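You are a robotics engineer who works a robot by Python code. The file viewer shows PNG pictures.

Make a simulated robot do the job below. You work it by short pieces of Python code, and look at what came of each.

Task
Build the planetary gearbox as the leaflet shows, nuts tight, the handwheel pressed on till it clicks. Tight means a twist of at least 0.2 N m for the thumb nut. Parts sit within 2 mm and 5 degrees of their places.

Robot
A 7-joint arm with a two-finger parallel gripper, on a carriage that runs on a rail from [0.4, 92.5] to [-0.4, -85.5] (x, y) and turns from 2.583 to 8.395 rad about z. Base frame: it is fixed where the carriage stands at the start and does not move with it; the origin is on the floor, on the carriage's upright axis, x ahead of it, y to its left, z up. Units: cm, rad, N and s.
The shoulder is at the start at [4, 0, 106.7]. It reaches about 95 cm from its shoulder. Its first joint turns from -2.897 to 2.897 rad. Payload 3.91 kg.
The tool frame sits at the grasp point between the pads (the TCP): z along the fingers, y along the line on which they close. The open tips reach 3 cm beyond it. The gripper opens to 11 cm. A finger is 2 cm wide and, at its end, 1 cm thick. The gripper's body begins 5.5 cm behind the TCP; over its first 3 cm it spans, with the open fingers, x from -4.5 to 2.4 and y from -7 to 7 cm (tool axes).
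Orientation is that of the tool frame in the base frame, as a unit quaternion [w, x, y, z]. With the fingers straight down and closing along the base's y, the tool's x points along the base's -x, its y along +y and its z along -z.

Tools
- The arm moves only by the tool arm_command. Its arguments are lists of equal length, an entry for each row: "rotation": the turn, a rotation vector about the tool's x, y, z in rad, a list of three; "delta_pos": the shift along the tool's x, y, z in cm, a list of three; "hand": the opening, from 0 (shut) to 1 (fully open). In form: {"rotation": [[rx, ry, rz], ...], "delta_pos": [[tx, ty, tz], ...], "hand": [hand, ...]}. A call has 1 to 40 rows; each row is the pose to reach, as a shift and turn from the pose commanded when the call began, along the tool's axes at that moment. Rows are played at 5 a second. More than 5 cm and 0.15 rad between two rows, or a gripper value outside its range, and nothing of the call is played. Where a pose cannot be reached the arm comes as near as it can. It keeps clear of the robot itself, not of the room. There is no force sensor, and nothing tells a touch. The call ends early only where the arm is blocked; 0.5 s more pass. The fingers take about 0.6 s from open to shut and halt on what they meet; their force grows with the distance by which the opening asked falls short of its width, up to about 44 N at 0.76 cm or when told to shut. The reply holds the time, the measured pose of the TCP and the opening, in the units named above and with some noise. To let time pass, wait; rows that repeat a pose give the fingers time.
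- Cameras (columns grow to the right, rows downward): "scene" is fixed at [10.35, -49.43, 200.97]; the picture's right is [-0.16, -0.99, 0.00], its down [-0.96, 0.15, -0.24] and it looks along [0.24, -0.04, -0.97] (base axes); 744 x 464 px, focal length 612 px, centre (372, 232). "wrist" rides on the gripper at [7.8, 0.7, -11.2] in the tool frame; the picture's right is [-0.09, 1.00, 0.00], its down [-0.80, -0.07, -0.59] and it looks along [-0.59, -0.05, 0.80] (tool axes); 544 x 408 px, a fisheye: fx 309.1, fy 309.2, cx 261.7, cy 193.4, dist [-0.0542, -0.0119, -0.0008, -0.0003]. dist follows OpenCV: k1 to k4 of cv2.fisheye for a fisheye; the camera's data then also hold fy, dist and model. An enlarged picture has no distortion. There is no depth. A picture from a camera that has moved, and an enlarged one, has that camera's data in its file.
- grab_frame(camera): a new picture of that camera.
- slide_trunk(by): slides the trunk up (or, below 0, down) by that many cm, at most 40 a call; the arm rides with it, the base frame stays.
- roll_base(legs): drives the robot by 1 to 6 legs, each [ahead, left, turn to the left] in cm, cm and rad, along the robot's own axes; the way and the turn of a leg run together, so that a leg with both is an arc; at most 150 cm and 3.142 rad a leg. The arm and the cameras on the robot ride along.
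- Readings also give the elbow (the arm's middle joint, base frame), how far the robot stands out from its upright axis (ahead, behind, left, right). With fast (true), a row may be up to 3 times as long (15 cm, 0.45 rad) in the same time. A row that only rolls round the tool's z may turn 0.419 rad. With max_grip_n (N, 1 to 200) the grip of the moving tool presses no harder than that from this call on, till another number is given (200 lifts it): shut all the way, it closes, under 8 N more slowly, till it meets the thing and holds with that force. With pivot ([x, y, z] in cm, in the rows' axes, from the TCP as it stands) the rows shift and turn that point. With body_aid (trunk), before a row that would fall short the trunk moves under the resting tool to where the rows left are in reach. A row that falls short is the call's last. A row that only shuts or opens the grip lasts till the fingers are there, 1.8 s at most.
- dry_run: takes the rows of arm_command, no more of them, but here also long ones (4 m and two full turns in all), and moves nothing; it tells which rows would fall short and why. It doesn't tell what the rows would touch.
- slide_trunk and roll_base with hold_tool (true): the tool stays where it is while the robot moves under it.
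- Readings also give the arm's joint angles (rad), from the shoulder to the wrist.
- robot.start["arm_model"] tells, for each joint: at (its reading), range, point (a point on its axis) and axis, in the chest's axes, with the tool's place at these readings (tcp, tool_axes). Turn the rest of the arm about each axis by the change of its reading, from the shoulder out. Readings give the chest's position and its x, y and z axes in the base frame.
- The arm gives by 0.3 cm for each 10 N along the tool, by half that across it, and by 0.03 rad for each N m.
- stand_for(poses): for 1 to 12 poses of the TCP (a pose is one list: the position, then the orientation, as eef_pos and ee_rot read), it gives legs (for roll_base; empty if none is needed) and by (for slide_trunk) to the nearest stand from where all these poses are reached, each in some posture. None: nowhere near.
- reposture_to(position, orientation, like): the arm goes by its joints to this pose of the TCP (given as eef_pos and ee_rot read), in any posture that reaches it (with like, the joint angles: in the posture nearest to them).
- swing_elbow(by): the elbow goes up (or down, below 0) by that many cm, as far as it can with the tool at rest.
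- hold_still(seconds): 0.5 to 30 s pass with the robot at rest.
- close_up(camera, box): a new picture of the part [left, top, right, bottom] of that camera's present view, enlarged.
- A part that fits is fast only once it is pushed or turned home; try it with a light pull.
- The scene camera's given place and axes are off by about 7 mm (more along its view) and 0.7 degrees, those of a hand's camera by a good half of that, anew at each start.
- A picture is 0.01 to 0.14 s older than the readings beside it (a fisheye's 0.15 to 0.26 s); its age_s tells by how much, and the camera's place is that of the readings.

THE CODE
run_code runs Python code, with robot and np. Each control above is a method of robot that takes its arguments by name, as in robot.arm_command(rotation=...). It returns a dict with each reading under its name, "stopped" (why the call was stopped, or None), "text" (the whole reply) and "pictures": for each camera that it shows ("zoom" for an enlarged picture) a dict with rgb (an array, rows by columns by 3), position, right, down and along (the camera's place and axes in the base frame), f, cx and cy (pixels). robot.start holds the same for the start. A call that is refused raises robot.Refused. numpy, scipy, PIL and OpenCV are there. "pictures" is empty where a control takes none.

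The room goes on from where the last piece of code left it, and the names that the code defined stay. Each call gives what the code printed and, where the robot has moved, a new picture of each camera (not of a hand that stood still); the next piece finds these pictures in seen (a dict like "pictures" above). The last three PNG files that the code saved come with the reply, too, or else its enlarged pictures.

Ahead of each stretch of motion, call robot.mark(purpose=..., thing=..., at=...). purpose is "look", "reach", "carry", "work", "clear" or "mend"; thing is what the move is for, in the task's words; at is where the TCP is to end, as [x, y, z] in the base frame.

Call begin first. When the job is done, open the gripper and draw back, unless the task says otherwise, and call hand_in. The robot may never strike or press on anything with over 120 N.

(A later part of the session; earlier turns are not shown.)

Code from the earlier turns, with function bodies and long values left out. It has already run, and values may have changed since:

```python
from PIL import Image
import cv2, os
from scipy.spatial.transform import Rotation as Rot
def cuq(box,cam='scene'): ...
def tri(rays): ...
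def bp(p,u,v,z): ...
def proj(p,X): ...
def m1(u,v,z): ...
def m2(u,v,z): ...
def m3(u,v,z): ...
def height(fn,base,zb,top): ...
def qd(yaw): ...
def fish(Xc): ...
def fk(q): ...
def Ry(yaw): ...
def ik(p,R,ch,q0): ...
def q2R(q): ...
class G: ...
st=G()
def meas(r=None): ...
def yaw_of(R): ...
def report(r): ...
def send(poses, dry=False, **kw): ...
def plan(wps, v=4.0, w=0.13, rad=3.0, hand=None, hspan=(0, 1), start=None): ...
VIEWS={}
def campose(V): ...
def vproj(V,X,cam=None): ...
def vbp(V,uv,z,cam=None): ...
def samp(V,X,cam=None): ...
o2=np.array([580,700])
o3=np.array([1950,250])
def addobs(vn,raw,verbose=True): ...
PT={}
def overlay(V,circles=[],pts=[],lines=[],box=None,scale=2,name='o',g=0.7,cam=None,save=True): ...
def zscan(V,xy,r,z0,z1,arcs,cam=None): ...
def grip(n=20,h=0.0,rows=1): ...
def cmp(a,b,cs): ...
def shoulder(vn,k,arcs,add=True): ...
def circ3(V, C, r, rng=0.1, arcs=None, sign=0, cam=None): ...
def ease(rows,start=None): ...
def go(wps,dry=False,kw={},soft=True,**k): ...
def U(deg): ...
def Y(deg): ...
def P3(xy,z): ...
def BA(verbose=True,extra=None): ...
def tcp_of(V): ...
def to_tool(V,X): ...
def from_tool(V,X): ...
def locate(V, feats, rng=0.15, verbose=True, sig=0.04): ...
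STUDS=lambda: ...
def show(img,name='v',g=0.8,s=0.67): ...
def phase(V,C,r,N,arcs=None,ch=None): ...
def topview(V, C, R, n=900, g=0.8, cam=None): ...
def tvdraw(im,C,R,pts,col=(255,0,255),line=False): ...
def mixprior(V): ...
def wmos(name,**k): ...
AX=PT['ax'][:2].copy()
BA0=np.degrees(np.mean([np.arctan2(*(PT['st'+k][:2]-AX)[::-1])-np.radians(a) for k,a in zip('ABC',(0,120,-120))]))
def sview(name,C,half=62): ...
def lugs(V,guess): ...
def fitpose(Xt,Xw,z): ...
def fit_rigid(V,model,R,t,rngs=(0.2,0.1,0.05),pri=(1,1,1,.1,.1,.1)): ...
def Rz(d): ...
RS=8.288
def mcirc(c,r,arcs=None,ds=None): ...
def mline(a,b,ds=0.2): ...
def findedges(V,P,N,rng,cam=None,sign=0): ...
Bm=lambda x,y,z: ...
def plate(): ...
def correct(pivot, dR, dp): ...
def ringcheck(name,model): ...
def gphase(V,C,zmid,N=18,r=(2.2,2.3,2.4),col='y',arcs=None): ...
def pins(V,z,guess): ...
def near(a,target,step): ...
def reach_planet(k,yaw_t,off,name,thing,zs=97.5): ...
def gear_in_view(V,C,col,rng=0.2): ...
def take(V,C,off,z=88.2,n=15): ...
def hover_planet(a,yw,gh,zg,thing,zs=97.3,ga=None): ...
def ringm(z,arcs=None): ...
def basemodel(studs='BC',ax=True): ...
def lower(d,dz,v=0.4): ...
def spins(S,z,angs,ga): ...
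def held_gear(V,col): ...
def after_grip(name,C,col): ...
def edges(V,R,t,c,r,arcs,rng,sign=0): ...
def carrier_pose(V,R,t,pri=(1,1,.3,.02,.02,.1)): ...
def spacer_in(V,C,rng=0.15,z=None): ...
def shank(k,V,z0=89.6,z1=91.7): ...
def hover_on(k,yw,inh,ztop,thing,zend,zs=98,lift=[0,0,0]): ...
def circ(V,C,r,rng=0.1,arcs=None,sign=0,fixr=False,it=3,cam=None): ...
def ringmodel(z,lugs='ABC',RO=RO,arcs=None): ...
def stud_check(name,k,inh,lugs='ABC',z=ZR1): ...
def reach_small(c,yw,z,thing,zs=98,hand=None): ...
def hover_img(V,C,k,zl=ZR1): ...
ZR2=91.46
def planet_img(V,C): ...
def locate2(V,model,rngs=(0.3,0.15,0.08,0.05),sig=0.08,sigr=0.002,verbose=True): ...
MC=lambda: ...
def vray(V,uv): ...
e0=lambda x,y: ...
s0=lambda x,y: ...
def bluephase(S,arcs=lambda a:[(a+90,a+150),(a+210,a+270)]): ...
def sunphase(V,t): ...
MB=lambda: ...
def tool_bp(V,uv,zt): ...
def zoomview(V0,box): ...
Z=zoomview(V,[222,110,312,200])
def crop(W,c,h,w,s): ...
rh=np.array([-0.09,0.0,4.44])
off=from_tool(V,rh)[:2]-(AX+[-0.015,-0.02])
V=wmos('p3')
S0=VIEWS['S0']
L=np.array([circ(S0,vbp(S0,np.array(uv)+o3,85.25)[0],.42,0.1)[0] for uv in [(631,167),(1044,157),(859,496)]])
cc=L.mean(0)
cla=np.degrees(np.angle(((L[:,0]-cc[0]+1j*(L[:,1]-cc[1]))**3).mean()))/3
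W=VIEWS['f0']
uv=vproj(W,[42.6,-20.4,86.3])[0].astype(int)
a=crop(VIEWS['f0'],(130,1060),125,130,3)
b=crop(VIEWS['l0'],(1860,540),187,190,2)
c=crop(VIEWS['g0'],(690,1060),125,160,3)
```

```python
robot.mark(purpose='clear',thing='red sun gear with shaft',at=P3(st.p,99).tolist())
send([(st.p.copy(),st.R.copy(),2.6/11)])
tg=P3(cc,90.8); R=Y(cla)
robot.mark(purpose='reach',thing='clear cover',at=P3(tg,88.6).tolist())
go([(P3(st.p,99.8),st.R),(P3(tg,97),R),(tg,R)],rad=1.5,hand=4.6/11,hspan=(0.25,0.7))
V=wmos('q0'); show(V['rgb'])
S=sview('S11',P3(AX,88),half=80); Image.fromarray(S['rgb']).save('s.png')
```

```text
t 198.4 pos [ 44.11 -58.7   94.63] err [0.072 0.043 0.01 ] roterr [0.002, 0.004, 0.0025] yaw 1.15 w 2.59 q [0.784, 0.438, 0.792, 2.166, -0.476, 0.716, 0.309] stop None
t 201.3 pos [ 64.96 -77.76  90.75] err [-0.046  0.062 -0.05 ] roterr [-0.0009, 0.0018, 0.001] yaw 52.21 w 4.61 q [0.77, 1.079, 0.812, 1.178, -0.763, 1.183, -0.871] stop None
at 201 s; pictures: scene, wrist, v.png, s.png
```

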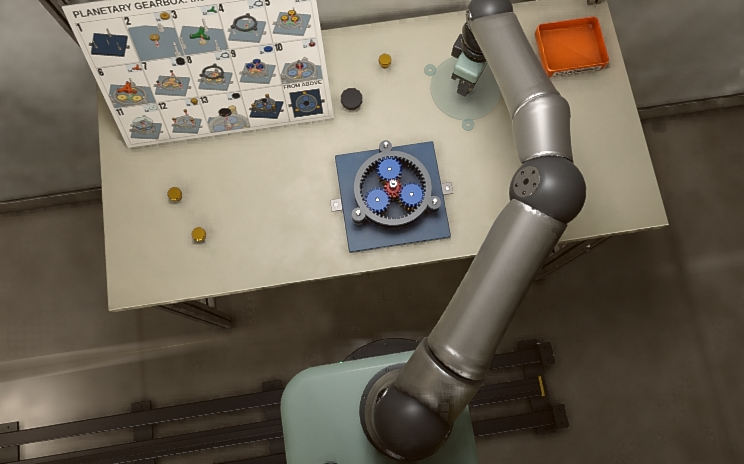

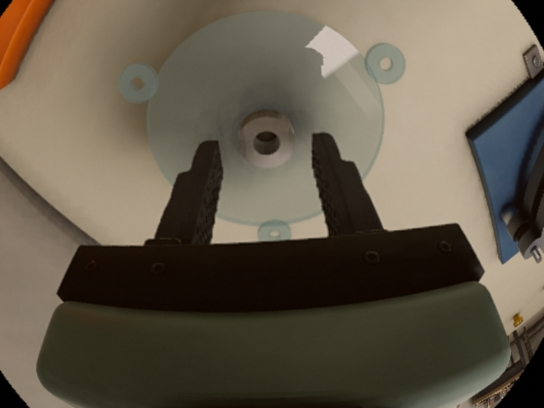

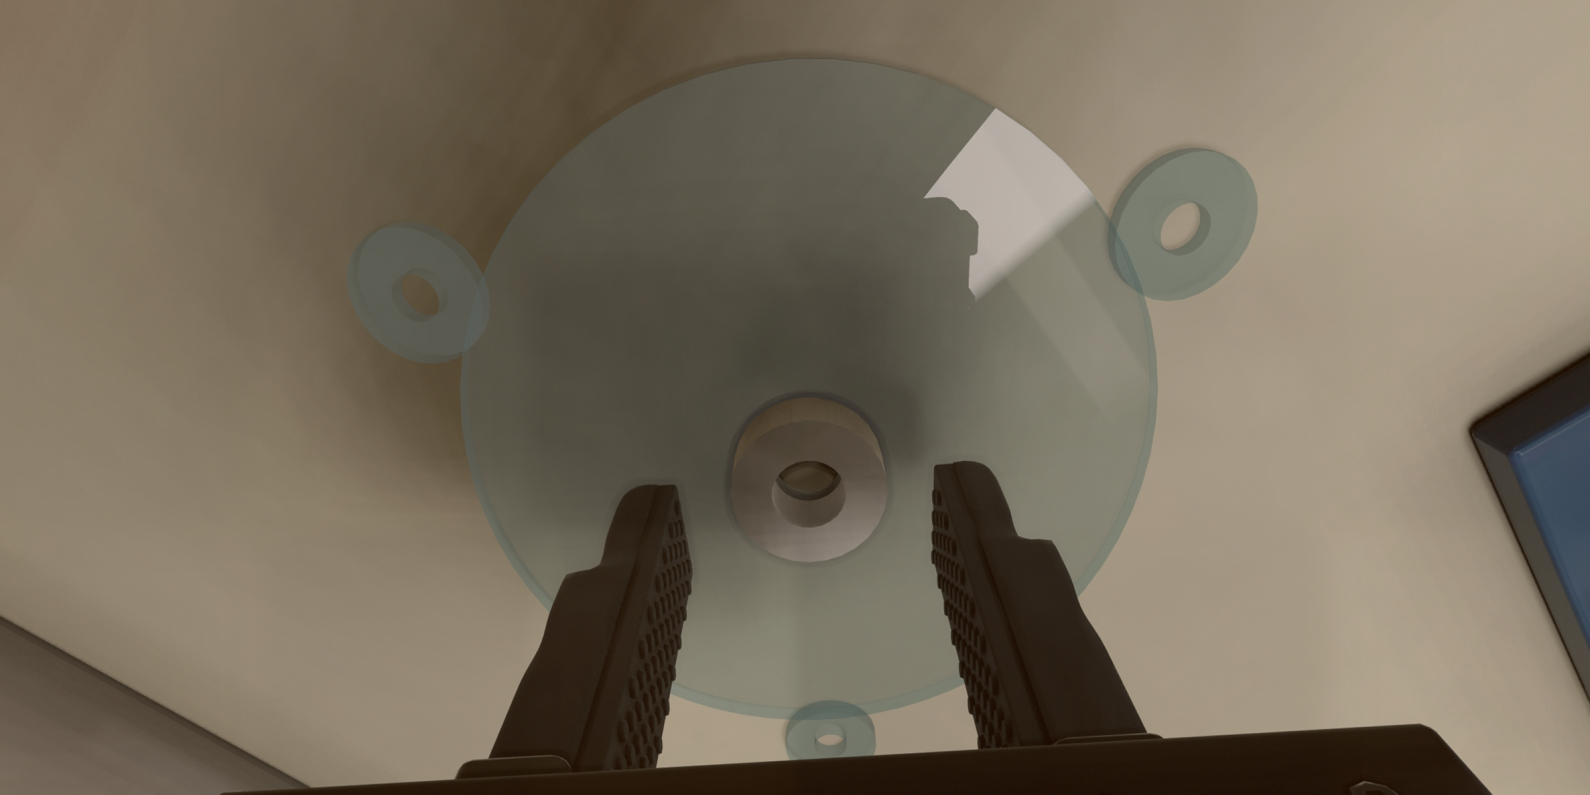

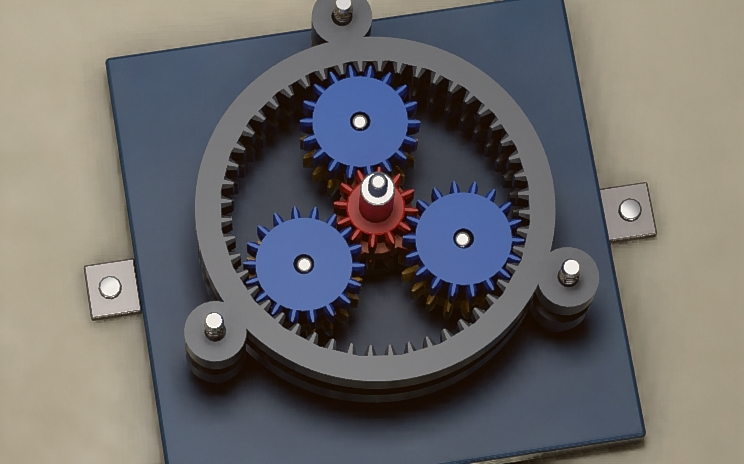

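```python
def covermodel(V,R,t,th=0.4,lugs=(120,240),hub=None,disc=True,holes=True):
    o=(campose(V)[0]-t)@R; M=[]
    for a in lugs:
        c=RS*U(a); d=np.degrees(np.arctan2(*(c-o)[1::-1]))
        def clip(a0,a1):
            an=np.arange(a0,a1,1.); ok=abs((an-a+180)%360-180)<125
            return [(an[ok][i],an[ok][i]+1) for i in range(0,ok.sum(),3)]
        for z,rg in [(th,(d-80,d+80)),(0,(d+100,d+260))]:
            A=clip(*rg)
            if A: M.append((P3(c,z),1.245,A))
        if holes: M+=[(P3(c,0),.43,[(d-55,d+55)]),(P3(c,th),.43,[(d+125,d+235)])]
    if disc: M.append((P3([0,0],th),7.295,[(60,105),(255,300)]))
    if hub: M+=[(P3([0,0],hub),.745,None),(P3([0,0],hub),1.595,[(-50,50)])]
    return M
for th in (0.3,0.4,0.5):
    R1,t1=fit_rigid(V,covermodel(V,Rz(cla),P3(cc,85.04),th),Rz(cla),P3(cc,85.04),pri=(1,1,.3,.02,.02,.1))
R1,t1=fit_rigid(V,covermodel(V,Rz(cla),P3(cc,85.04),.4),Rz(cla),P3(cc,85.04),pri=(1,1,.3,.02,.02,.1))
for h in (1.4,1.5,1.6):
    C,r,e,_=circ(V,t1+[0,0,h],.745,0.15); print(h,C-t1,r,e,circ(V,C,1.595,0.08)[1:3])
print(to_tool(V,t1))
for z in (94.6,94.7): print('sun top',circ(S,P3(AX,z),.23,0.12,sign=-1)[0]-P3(AX,0))
print('shoulder',circ(S,P3(AX,93.75),.68,0.1,arcs=[(50,310)])[0]-P3(AX,0),'ring2',circ(S,P3(AX,ZR2),7.298,0.1)[0]-P3(AX,0),[circ(S,PT['st'+k],.3,0.08)[0]-PT['st'+k] for k in 'BC'])
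```

```text
fit: med err [np.float64(0.0038), np.float64(0.0251), np.float64(0.0379), np.float64(0.0018), np.float64(0.0032), np.float64(0.0247), np.float64(0.0332), np.float64(0.001), np.float64(0.0024)] t [ 65.05  -77.686  84.932] rot deg [-0.241 -0.105 52.027]
  fit: med err [np.float64(0.0048), np.float64(0.0116), np.float64(0.0201), np.float64(0.0017), np.float64(0.0043), np.float64(0.0185), np.float64(0.0262), np.float64(0.0017), np.float64(0.0023)] t [ 65.05  -77.686  84.831] rot deg [-0.218 -0.123 52.03 ]
  fit: med err [np.float64(0.0033), np.float64(0.0059), np.float64(0.0164), np.float64(0.0048), np.float64(0.0028), np.float64(0.0041), np.float64(0.012), np.float64(0.0062), np.float64(0.0026)] t [ 65.054 -77.682  84.732] rot deg [-0.281 -0.018 52.024]
  fit: med err [np.float64(0.0048), np.float64(0.0116), np.float64(0.0201), np.float64(0.0017), np.float64(0.0043), np.float64(0.0185), np.float64(0.0262), np.float64(0.0017), np.float64(0.0023)] t [ 65.05  -77.686  84.831] rot deg [-0.218 -0.123 52.03 ]
1.4 [0.067 0.088 1.4  ] 0.7638171659019373 0.001849065717654419 (np.float64(1.615822129178235), np.float64(0.003284042990449043))
1.5 [0.034 0.049 1.5  ] 0.7588581364919698 0.0018420848214694696 (np.float64(1.6051209048610962), np.float64(0.003301087199288211))
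1.6 [-0.    0.01  1.6 ] 0.7539206098212959 0.00185875493222587 (np.float64(1.5947291125638785), np.float64(0.0032618905939763416))
[-0.129  0.009  5.944]
sun top [ 0.01  -0.021 94.6  ]
sun top [-0.028 -0.048 94.7  ]
shoulder [-0.033 -0.028 93.75 ] ring2 [ 0.004 -0.017 91.46 ] [array([ 0.008, -0.002,  0.   ]), array([-0.004, -0.002,  0.   ])]
at 201 s; pictures: none, as the robot has not moved
```

```python
d=from_tool(V,[-0.11,0.01,0])-from_tool(V,[0,0,0])
go([(P3(st.p+d,88.56),st.R)],v=1.2); grip(35)
V=wmos('q1'); TH=0.5
R1,t1=fit_rigid(V,covermodel(V,R1,P3(t1,84.9),TH,hub=1.7),R1,P3(t1,84.9),pri=(1,1,.5,.02,.02,.1)); p1_,Rt1=tcp_of(V); print(to_tool(V,t1))
def cover_img(V,R,t,extra=[]):
    overlay(V,[(t+R@P3(RS*U(a),z),r) for a in (120,240) for z in (0,TH) for r in (.43,1.245)]+[(t+R@[0,0,1.7],.75),(t+R@[0,0,1.7],1.595),(t+R@[0,0,TH],7.295)]+extra,box=[250,0,2150,1100],scale=0.9)
cover_img(V,R1,t1)
```

```text
t 202.6 pos [ 65.15 -77.71  88.51] err [ 0.084  0.019 -0.05 ] roterr [-0.0018, 0.0036, -0.0008] yaw 52.10 w 4.61 q [0.759, 1.108, 0.792, 1.178, -0.773, 1.15, -0.866] stop None
t 203.5 pos [ 65.15 -77.71  88.53] err [ 0.084  0.019 -0.03 ] roterr [0.0, 0.0, -0.0008] yaw 52.10 w 3.07 q [0.759, 1.108, 0.792, 1.178, -0.773, 1.148, -0.866] stop None
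  fit: med err [np.float64(0.0033), np.float64(0.0065), np.float64(0.0154), np.float64(0.0047), np.float64(0.003), np.float64(0.0036), np.float64(0.0136), np.float64(0.0047), np.float64(0.0028), np.float64(0.0099), np.float64(0.0034)] t [ 65.099 -77.737  84.967] rot deg [-0.199 -0.155 51.935]
[ 0.019 -0.004  3.578]
at 204 s; pictures: scene, wrist, o.png
```

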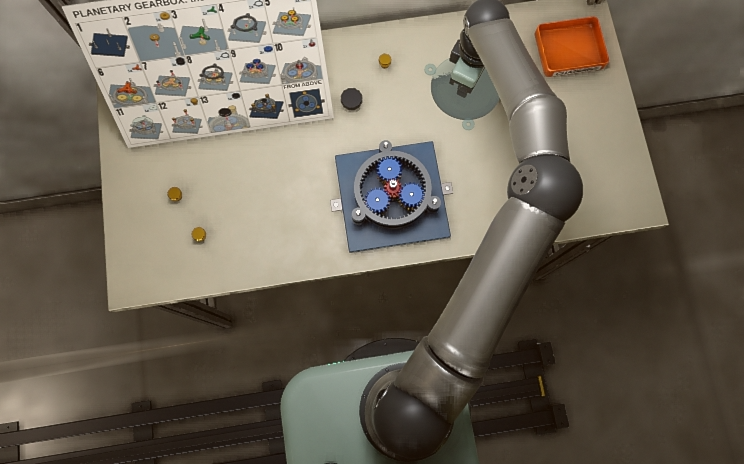

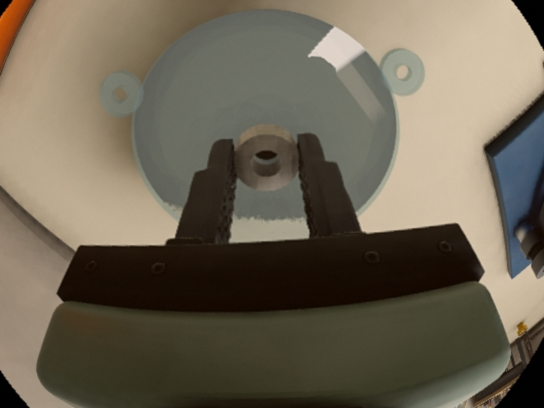

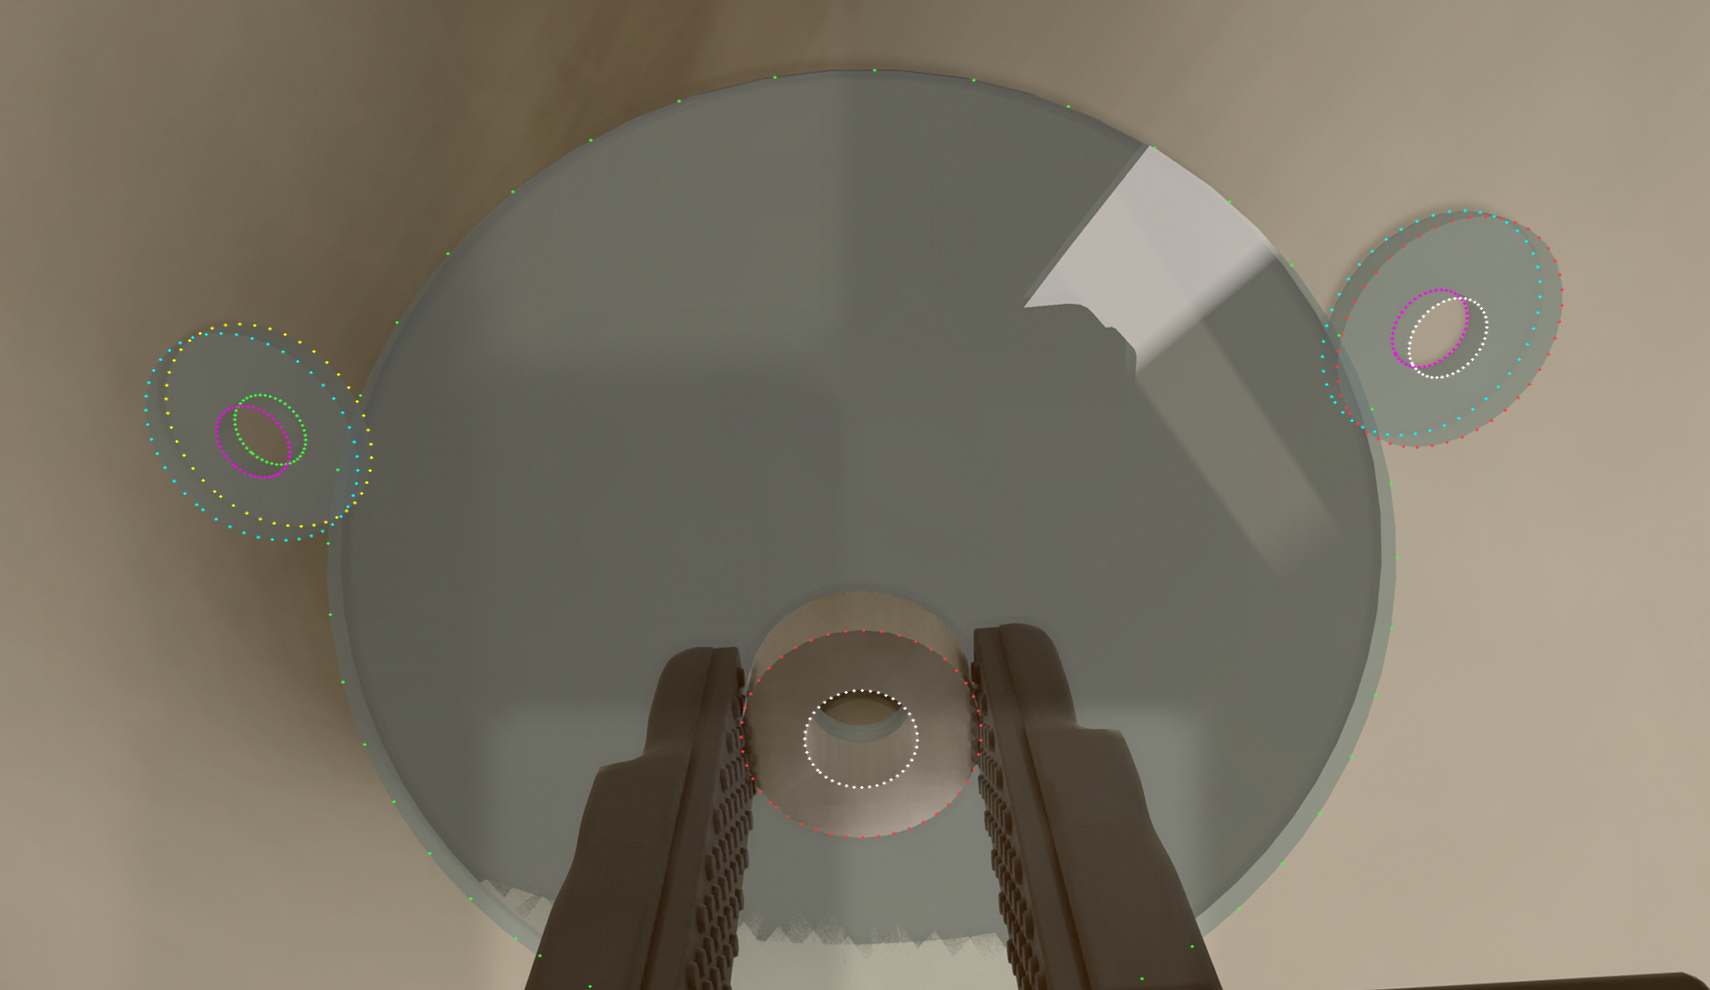

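```python
ch=to_tool(V,t1); ya=BA0+(np.degrees(yaw_of(Rt1))-np.degrees(Rot.from_matrix(R1).as_rotvec()[2])); R=Y(ya); tg=P3(AX+[0.02,-0.05],94.05)-R@ch; print(tg,ya)
robot.mark(purpose='carry',thing='clear cover',at=P3(tg,95.05).tolist())
go([(P3(st.p,100.5),st.R),(P3(tg,100.5),R),(tg,R)],rad=1.3,v=3.5)
def covercheck(name,holes=False):
    V=wmos(name); locate2(V,basemodel('BC',ax=False))
    p2_,Rt2=tcp_of(V); Rg,tg_=Rt2@Rt1.T@R1,p2_+Rt2@Rt1.T@(t1-p1_)
    R2,t2=fit_rigid(V,covermodel(V,Rg,tg_,TH,hub=1.7,holes=holes,disc=False),Rg,tg_,rngs=(0.08,0.05),pri=(.2,.2,.1,.02,.02,.02))
    print('pred',tg_-P3(AX,0),np.degrees(Rot.from_matrix(Rg).as_rotvec()),'fit',t2-P3(AX,0))
    for k,a in zip('ABC',(0,120,240)): print(k,t2+R2@(RS*U(a))-PT['st'+k])
    cover_img(V,R2,t2,[(PT['stB'],.3),(PT['stC'],.3),(P3(AX+[-.02,-.03],94.67),.22)]); return V,R2,t2
V,R2,t2=covercheck('q2')
```

```text
[ 44.115 -58.687  97.628] -0.22269133952162729
t 207.0 pos [ 44.21 -58.72  97.47] err [ 0.095 -0.033 -0.158] roterr [-0.002, 0.004, 0.0019] yaw -0.11 w 3.08 q [0.846, 0.389, 0.867, 2.138, -0.424, 0.792, 0.293] stop None
 loc 25.8 [(25, 0.4), (71, 0.1), (0, None), (78, 0.2), (60, 0.3), (54, 0.3)] 
  tcp [ 44.144 -58.628  97.621] tcp-cmd [ 0.03   0.06  -0.007] rot-cmd [-0.0035, 0.0037, 0.0012]
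  fit: med err [np.float64(0.0019), np.float64(0.0045), np.float64(0.0019), np.float64(0.0067), np.float64(0.0066), np.float64(0.0044)] t [ 44.116 -58.638  94.054] rot deg [-0.468  0.029 -0.354]
pred [ 0.037 -0.003 94.043] [-0.438  0.163 -0.343] fit [ 0.04   0.003 94.054]
A [0.04  0.016 1.102]
B [0.036 0.001 1.05 ]
C [0.049 0.001 1.168]
at 207 s; pictures: scene, wrist, o.png
```

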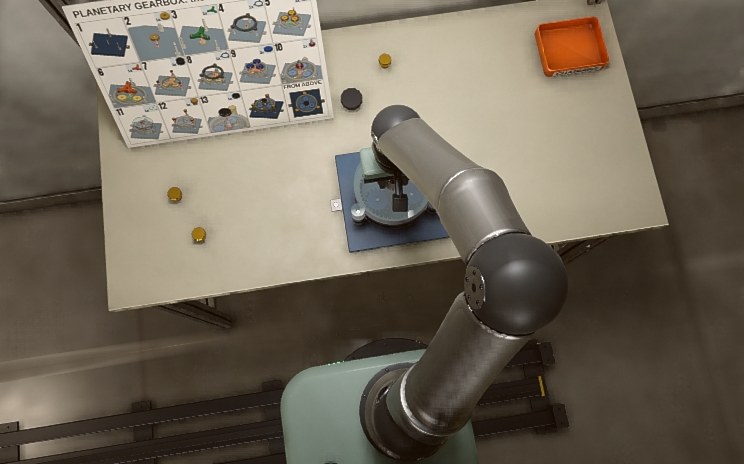

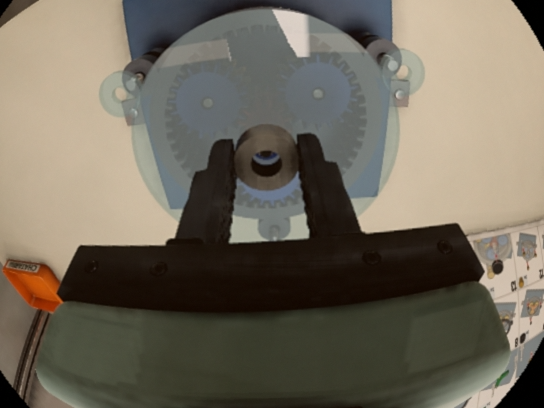

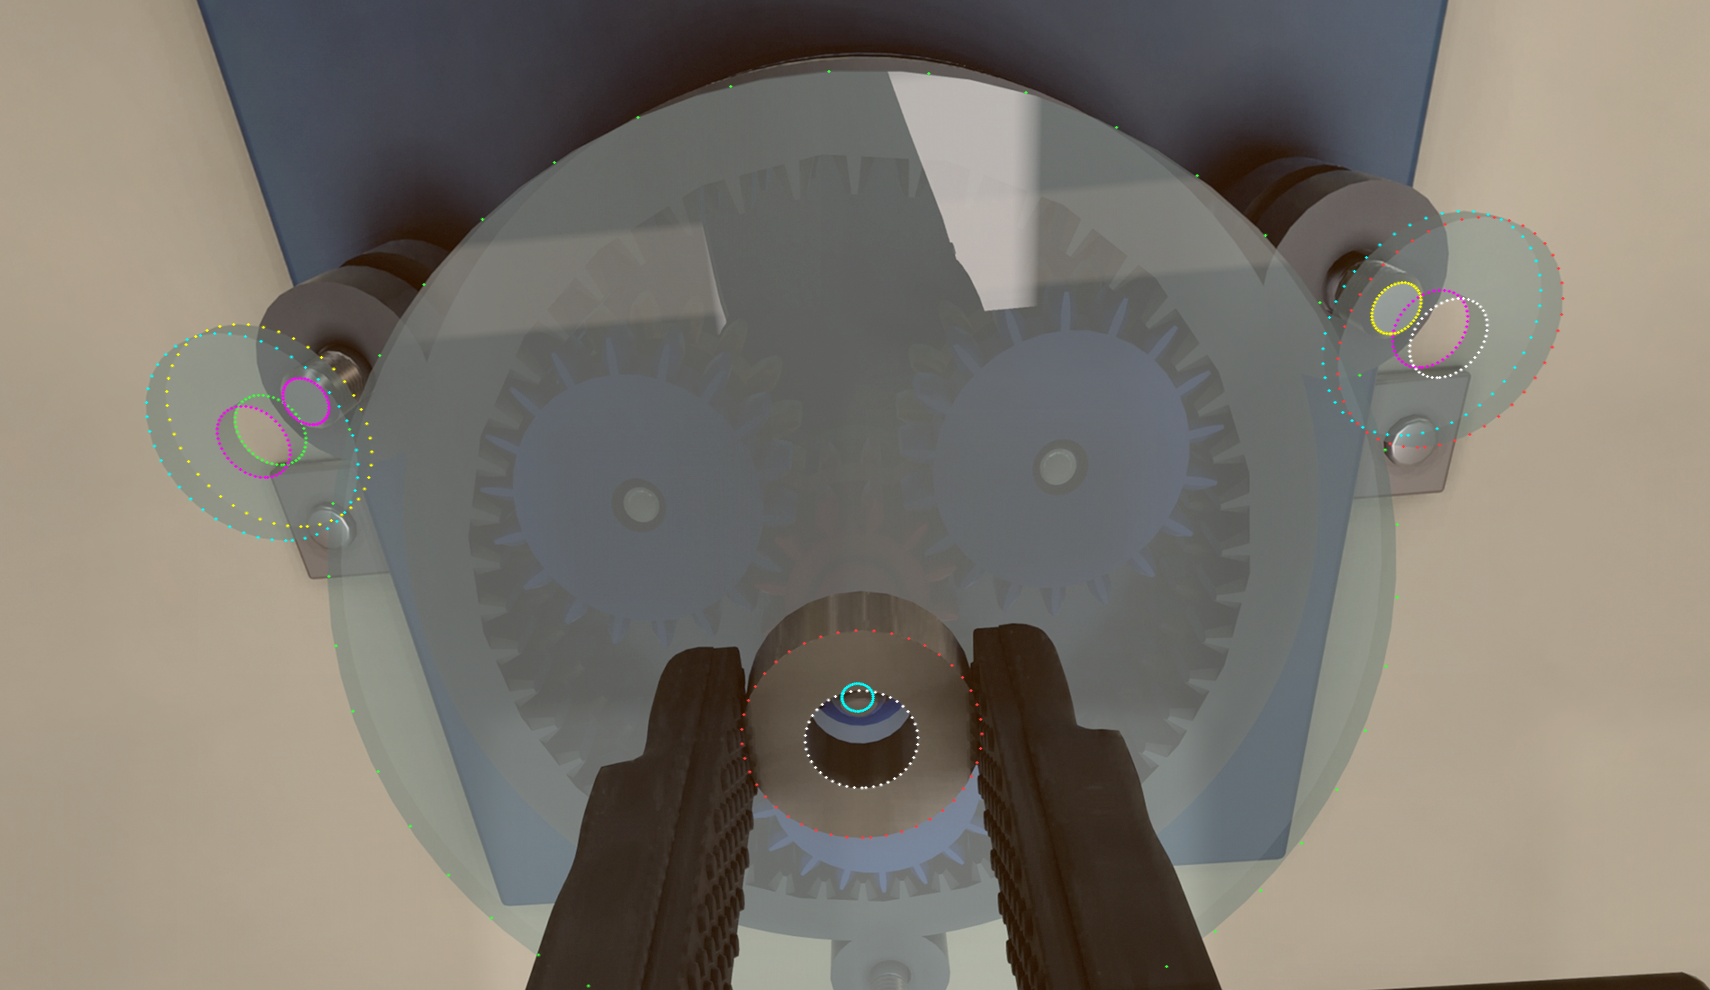

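```python
p,R=correct(t2,Rot.from_rotvec(np.radians([0.25,0,-0.06])).as_matrix(),[-0.055,-0.03,0])
go([(p+[0,0,-0.15],R),(p+[0,0,-1.5],R)],v=0.3,rad=0.1)
V,R2,t2=covercheck('q3')
```

```text
t 208.7 pos [ 44.04 -58.8   96.09] err [-0.02  -0.067 -0.038] roterr [-0.0004, -0.0, 0.0009] yaw -0.23 w 3.08 q [0.829, 0.417, 0.841, 2.154, -0.449, 0.756, 0.309] stop None
 loc 25.7 [(23, 0.4), (70, 0.1), (0, None), (77, 0.4), (60, 0.4), (56, 0.3)] 
  tcp [ 44.04  -58.671  96.157] tcp-cmd [-0.02   0.062  0.029] rot-cmd [0.001, 0.0021, 0.0027]
  fit: med err [np.float64(0.0032), np.float64(0.0052), np.float64(0.0019), np.float64(0.0052), np.float64(0.0066), np.float64(0.0035)] t [ 44.016 -58.649  92.588] rot deg [ 0.067  0.075 -0.43 ]
pred [-0.062 -0.015 92.579] [ 0.071  0.074 -0.318] fit [-0.06  -0.008 92.588]
A [-0.06  -0.007 -0.37 ]
B [-0.054 -0.004 -0.345]
C [-0.06  -0.005 -0.361]
at 209 s; pictures: scene, wrist, o.png
```

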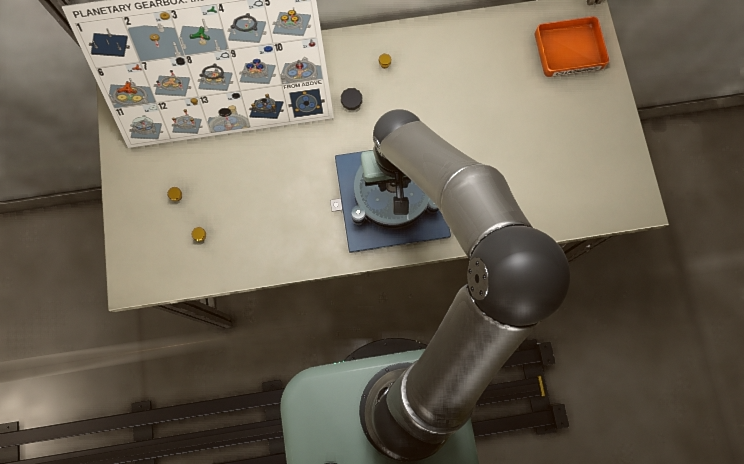

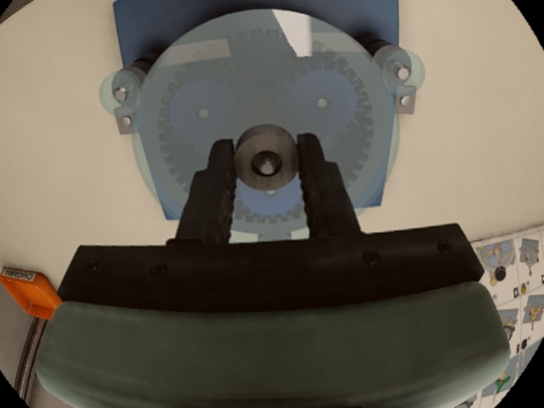

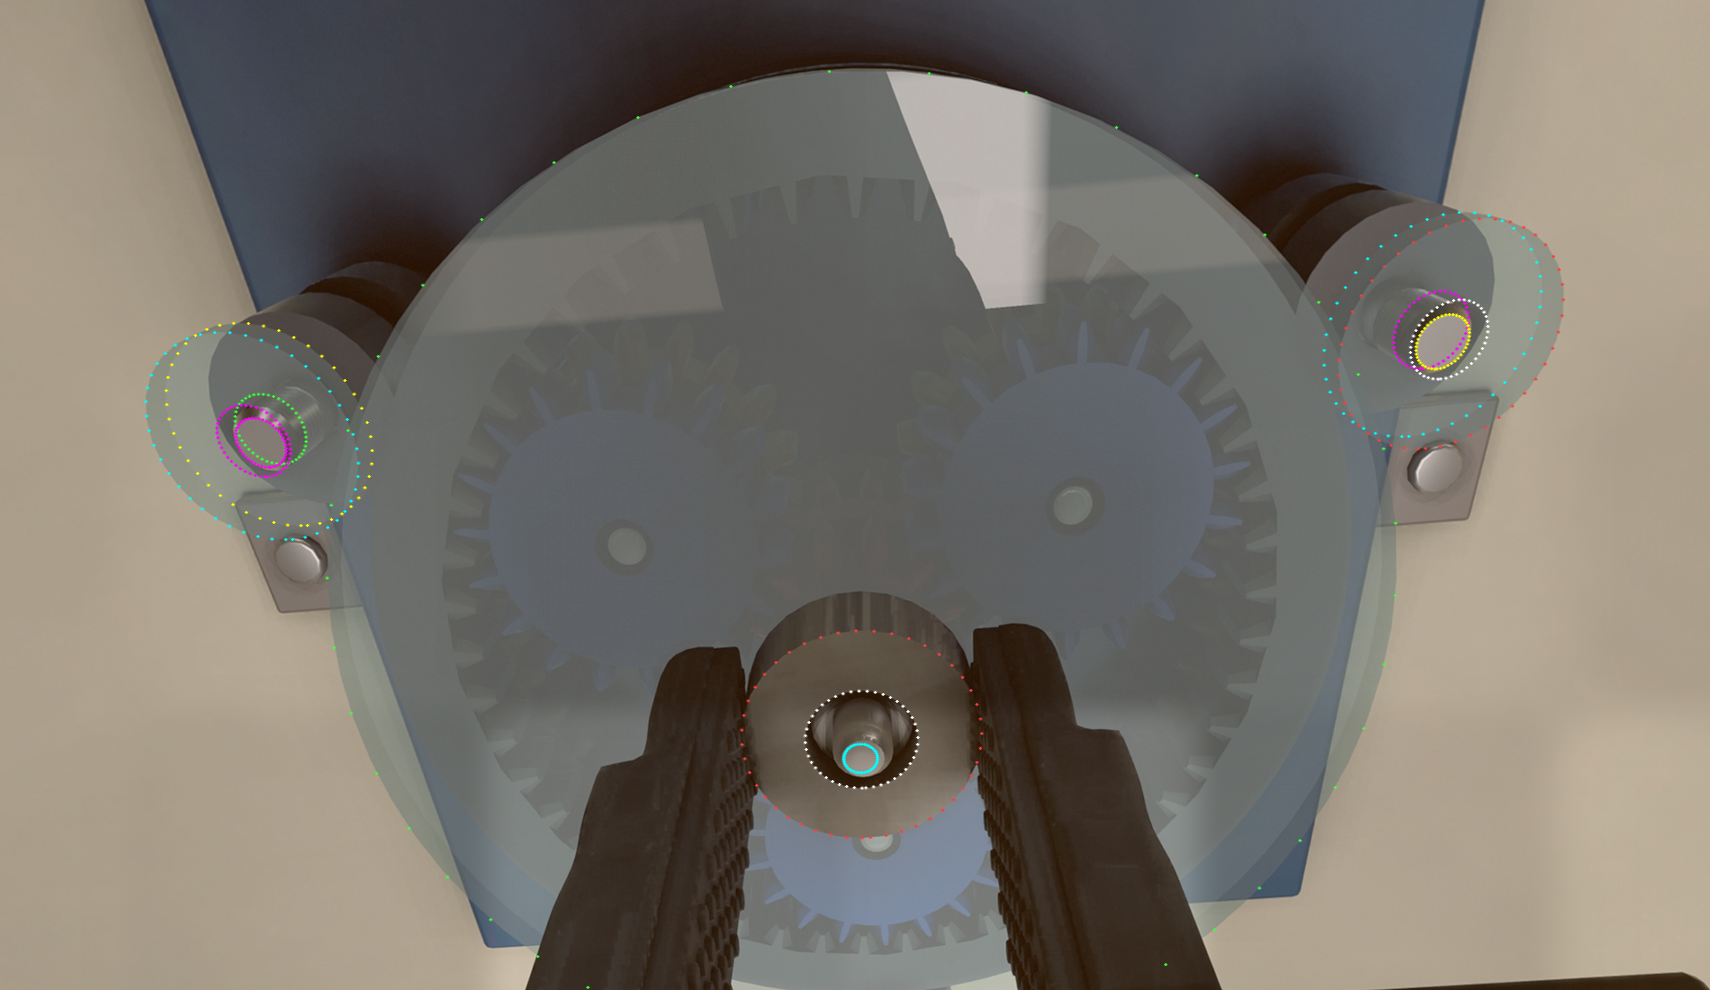

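```python
print(st.p, yaw_of(st.R), st.hand)
print([k for k in VIEWS.keys()])
```

```text
[ 44.06  -58.733  96.128] -0.0049338963029589315 0.0
['a0', 'a1', 'a2', 'S0', 'a3', 'a4', 'a5', 'a5b', 'a5c', 'a5d', 'a6', 'b0', 'b1', 'b2', 'b3', 'c0', 'S1', 'c1', 'c2', 'c3', 'c4', 'c5', 'c6', 'c7', 'd0', 'S2', 'd1', 'd2', 'd3', 'd4', 'e0', 'S3', 'e1', 'e2', 'e3', 'f0', 'S4', 'f1', 'f2', 'f3', 'g0', 'g1', 'g2', 'g3', 'h0', 'h1', 'h2', 'h3', 'h4', 'i0', 'i1', 'i2', 'i3', 'j0', 'S5', 'j1', 'j2', 'j3', 'k0', 'S6', 'k1', 'k2', 'k3', 'k4', 'l0', 'S7', 'l1', 'l2', 'l3', 'm0', 'S8', 'm1', 'm2', 'm3', 'n0', 'S9', 'n1', 'n2', 'n3', 'p0', 'S10', 'p1', 'p2', 'p3', 'q0', 'S11', 'q1', 'q2', 'q3']
at 209 s; pictures: none, as the robot has not moved
```

```python
robot.mark(purpose='carry',thing='clear cover',at=[44.10,-58.74,95.0])
lower([0.04,-0.01],1.12,v=0.3)
V,R2,t2=covercheck('q4')
print(t2, np.degrees(Rot.from_matrix(R2).as_rotvec()))
```

```text
t 210.2 pos [ 44.09 -58.67  95.42] err [-0.01   0.073  0.412] roterr [-0.0024, -0.0, 0.0049] yaw 0.00 w 3.08 q [0.81, 0.431, 0.822, 2.157, -0.469, 0.74, 0.325] stop None
 loc 23.4 [(23, 0.4), (73, 0.3), (0, None), (76, 0.2), (60, 0.4), (56, 0.7)] 
  tcp [ 44.069 -58.699  95.393] tcp-cmd [-0.031  0.044  0.385] rot-cmd [-0.0033, 0.0018, 0.0044]
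  fit: med err [np.float64(0.0025), np.float64(0.008), np.float64(0.002), np.float64(0.0038), np.float64(0.0118), np.float64(0.0031)] t [ 44.046 -58.698  91.816] rot deg [-0.119  0.104 -0.443]
pred [-0.032 -0.058 91.815] [-0.18   0.056 -0.221] fit [-0.029 -0.057 91.816]
A [-0.029 -0.058 -1.146]
B [-0.022 -0.053 -1.138]
C [-0.031 -0.054 -1.108]
[ 44.046 -58.698  91.816] [-0.119  0.104 -0.443]
at 210 s; pictures: scene, wrist, o.png
```

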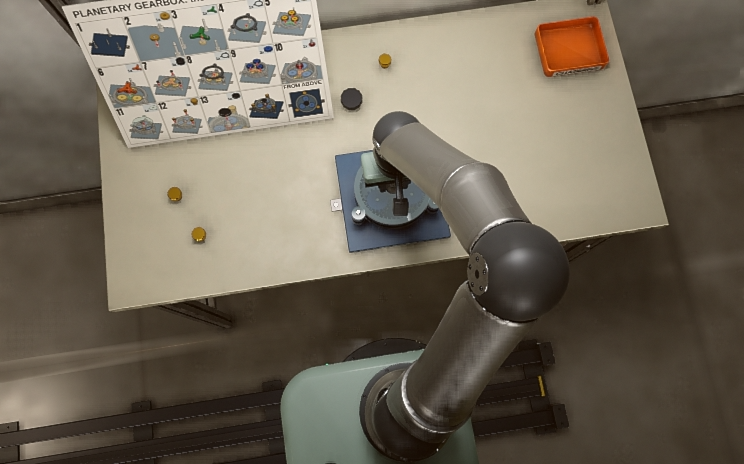

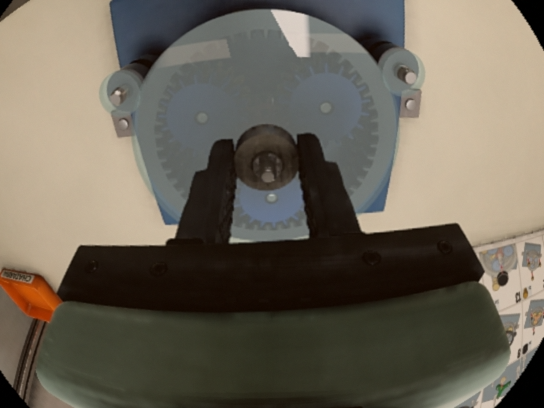

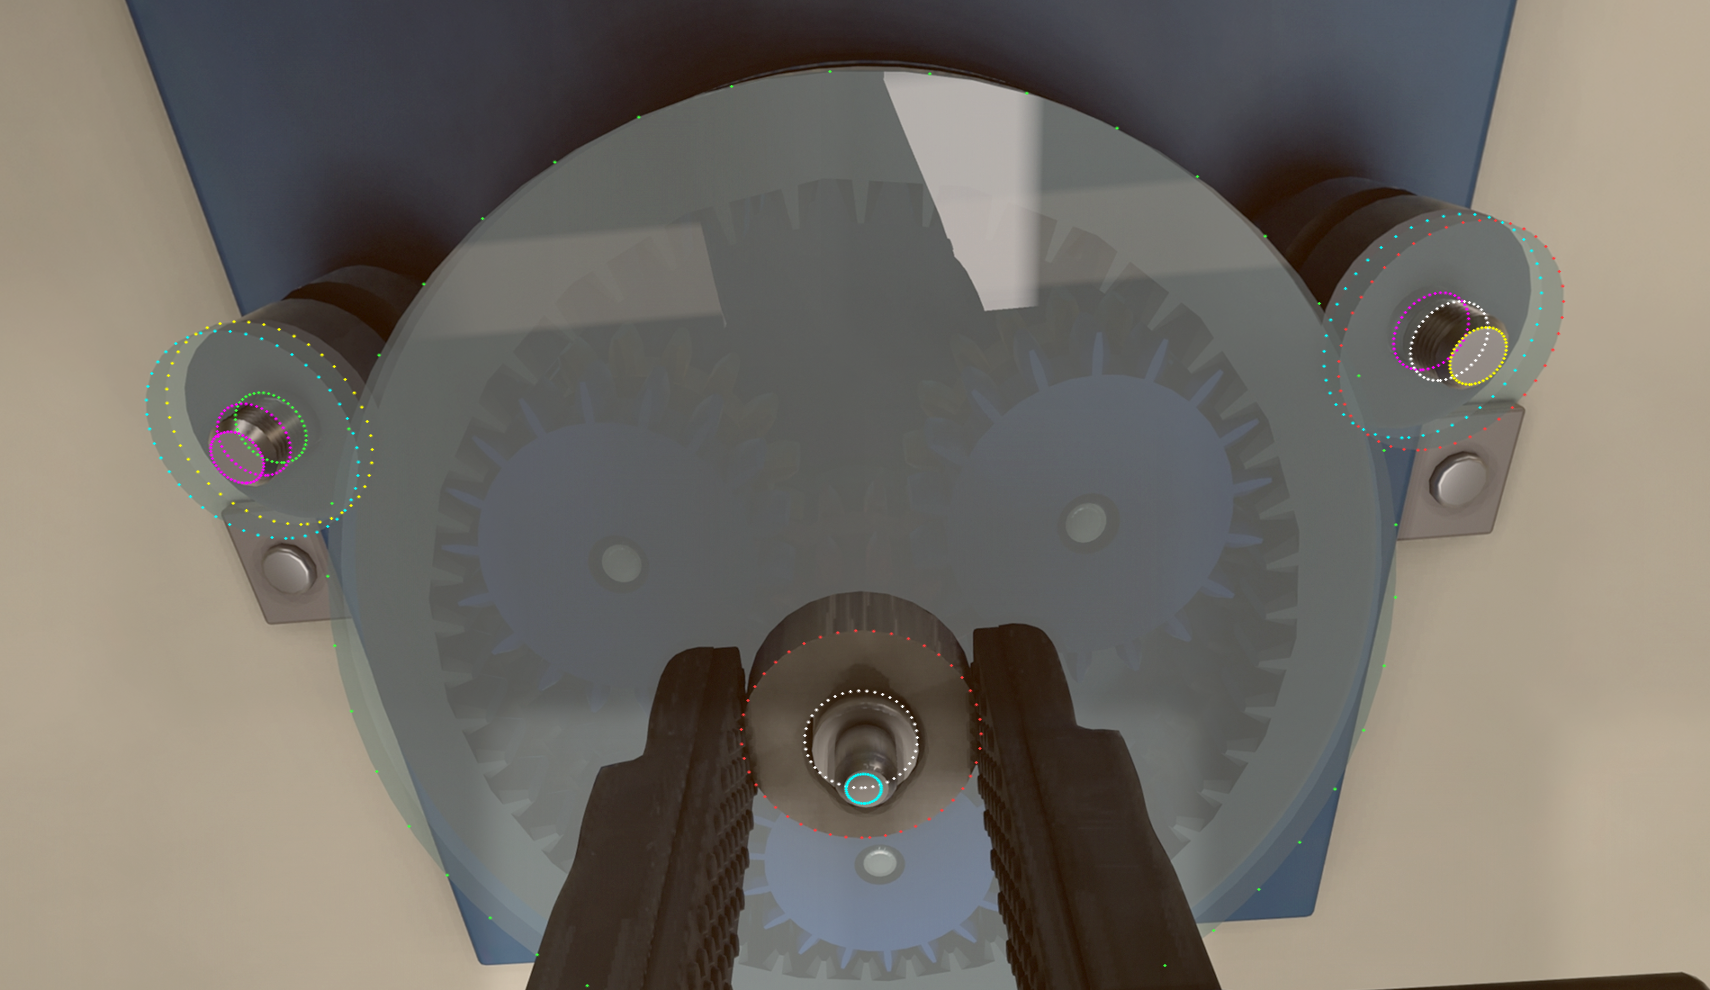

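```python
robot.mark(purpose='mend',thing='clear cover',at=[44.08,-58.67,95.03])
p0=st.p.copy(); R0=st.R.copy()
c=p0+np.array([0.0,0.05,0])
rows=[(p0+[0,0.01,0.3],R0,0),(c+[0,0,0.47],R0,0),(c+[0,0,0.47],R0,0)]
for i,(dx,dy,dz) in enumerate([(0.02,0.02,0.36),(-0.02,0.02,0.27),(-0.02,-0.02,0.19),(0.02,-0.02,0.12),(0.02,0.02,0.06),(0,0,0.02),(0,0,0.0)]):
    rows.append((c+[dx,dy,dz],R0,0))
send(rows)
V,R2,t2=covercheck('q5')
print(t2, np.degrees(Rot.from_matrix(R2).as_rotvec()))
```

```text
t 212.3 pos [ 44.12 -58.73  95.03] err [ 0.02  -0.037  0.022] roterr [-0.0024, 0.002, 0.0049] yaw 0.00 w 3.08 q [0.801, 0.436, 0.815, 2.159, -0.475, 0.733, 0.332] stop None
 loc 23.0 [(29, 0.5), (76, 0.1), (0, None), (72, 0.5), (60, 0.6), (58, 0.5)] 
  tcp [ 44.062 -58.662  95.056] tcp-cmd [-0.037  0.031  0.048] rot-cmd [-0.0009, 0.0025, 0.0034]
  fit: med err [np.float64(0.0066), np.float64(0.0079), np.float64(0.0025), np.float64(0.0036), np.float64(0.0166), np.float64(0.0024)] t [ 44.031 -58.652  91.496] rot deg [ 0.009 -0.228 -0.487]
pred [-0.041 -0.013 91.478] [-0.043  0.094 -0.279] fit [-0.044 -0.011 91.496]
A [-0.044 -0.018 -1.419]
B [-0.032 -0.004 -1.467]
C [-0.051 -0.004 -1.469]
[ 44.031 -58.652  91.496] [ 0.009 -0.228 -0.487]
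at 212 s; pictures: scene, wrist, o.png
```

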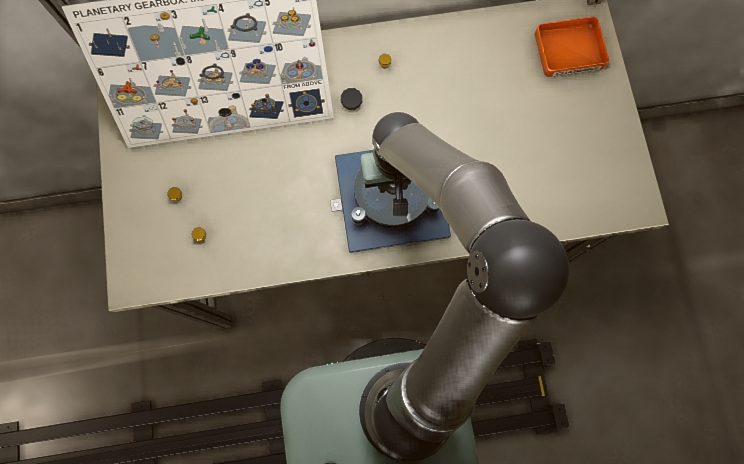

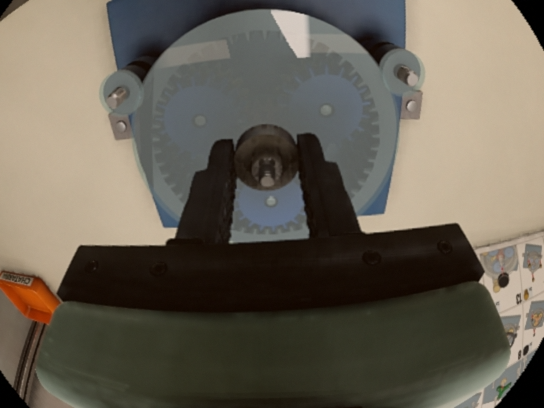

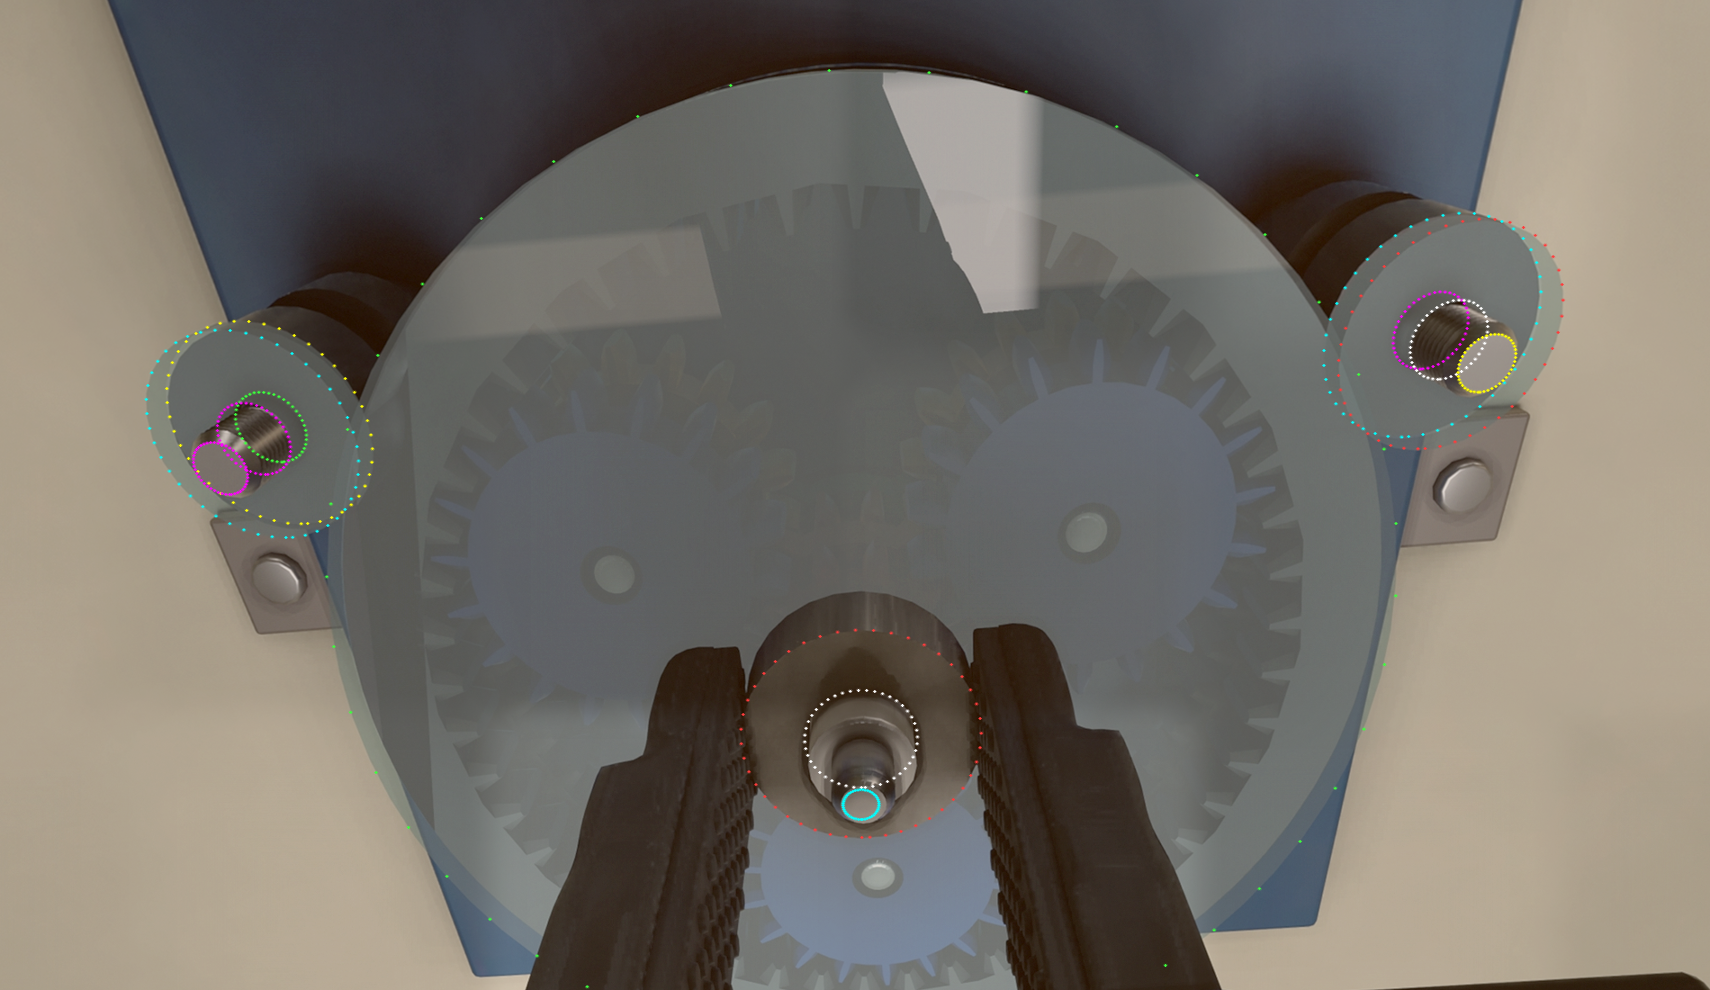

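```python
r=robot.close_up(camera='wrist',box=[236,140,300,204])
Image.fromarray(r['pictures']['zoom']['rgb']).save('z.png')
print(r['pictures']['zoom']['rgb'].shape)
```

```text
(544, 544, 3)
at 212 s; pictures: z.png
```

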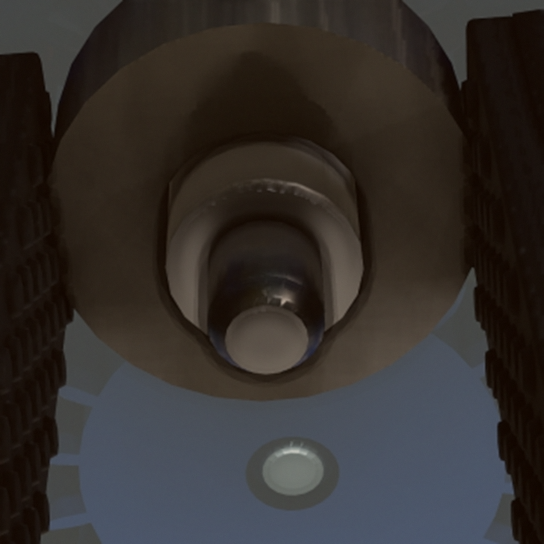

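```python
objs={'n1':(50.95,-16.8),'n2':(42.15,-20.7),'n3':(72.7,-62.1),'hw':(65.4,-53.97)}
for k,c in objs.items():
    L=[]
    for n,V in VIEWS.items():
        if V.get('scene') or n.startswith('S'): continue
        try:
            X=P3(c,86.5); uv=vproj(V,X)[0]; o=campose(V)[0]; H,W=V['rgb'].shape[:2]
            if 60<uv[0]<W-60 and 60<uv[1]<H-60 and (X-o)@campose(V)[1][:,2]>0:
                d=X-o; L.append((n,round(np.linalg.norm(d),1),round(np.degrees(np.arcsin(-d[2]/np.linalg.norm(d)))),uv.round().astype(int).tolist()))
        except Exception as e: pass
    print(k,sorted(L,key=lambda x:x[1])[:14])
print(VIEWS['q5']['rgb'].shape)
```

```text
n1 [('j1', np.float64(12.5), 88, [1175, 103]), ('i1', np.float64(14.4), 61, [1788, 507]), ('j0', np.float64(14.4), 88, [1178, 93]), ('n1', np.float64(15.0), 56, [528, 576]), ('i0', np.float64(15.9), 64, [1728, 449]), ('n0', np.float64(16.5), 60, [609, 520]), ('l0', np.float64(22.6), 39, [1874, 1103]), ('f0', np.float64(26.1), 33, [102, 1078])]
n2 [('l1', np.float64(15.3), 55, [1893, 606]), ('l0', np.float64(16.8), 58, [1840, 536]), ('e1', np.float64(18.4), 43, [1590, 1116]), ('e0', np.float64(19.5), 47, [1551, 1018]), ('b0', np.float64(27.1), 36, [1855, 1110]), ('p0', np.float64(28.6), 37, [2023, 1096]), ('a1', np.float64(36.7), 50, [1910, 564])]
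n3 []
hw [('g0', np.float64(24.3), 42, [688, 1099]), ('j2', np.float64(29.6), 44, [1452, 1115]), ('m2', np.float64(33.1), 36, [2275, 998])]
(1186, 2373, 3)
at 212 s; pictures: none, as the robot has not moved
```

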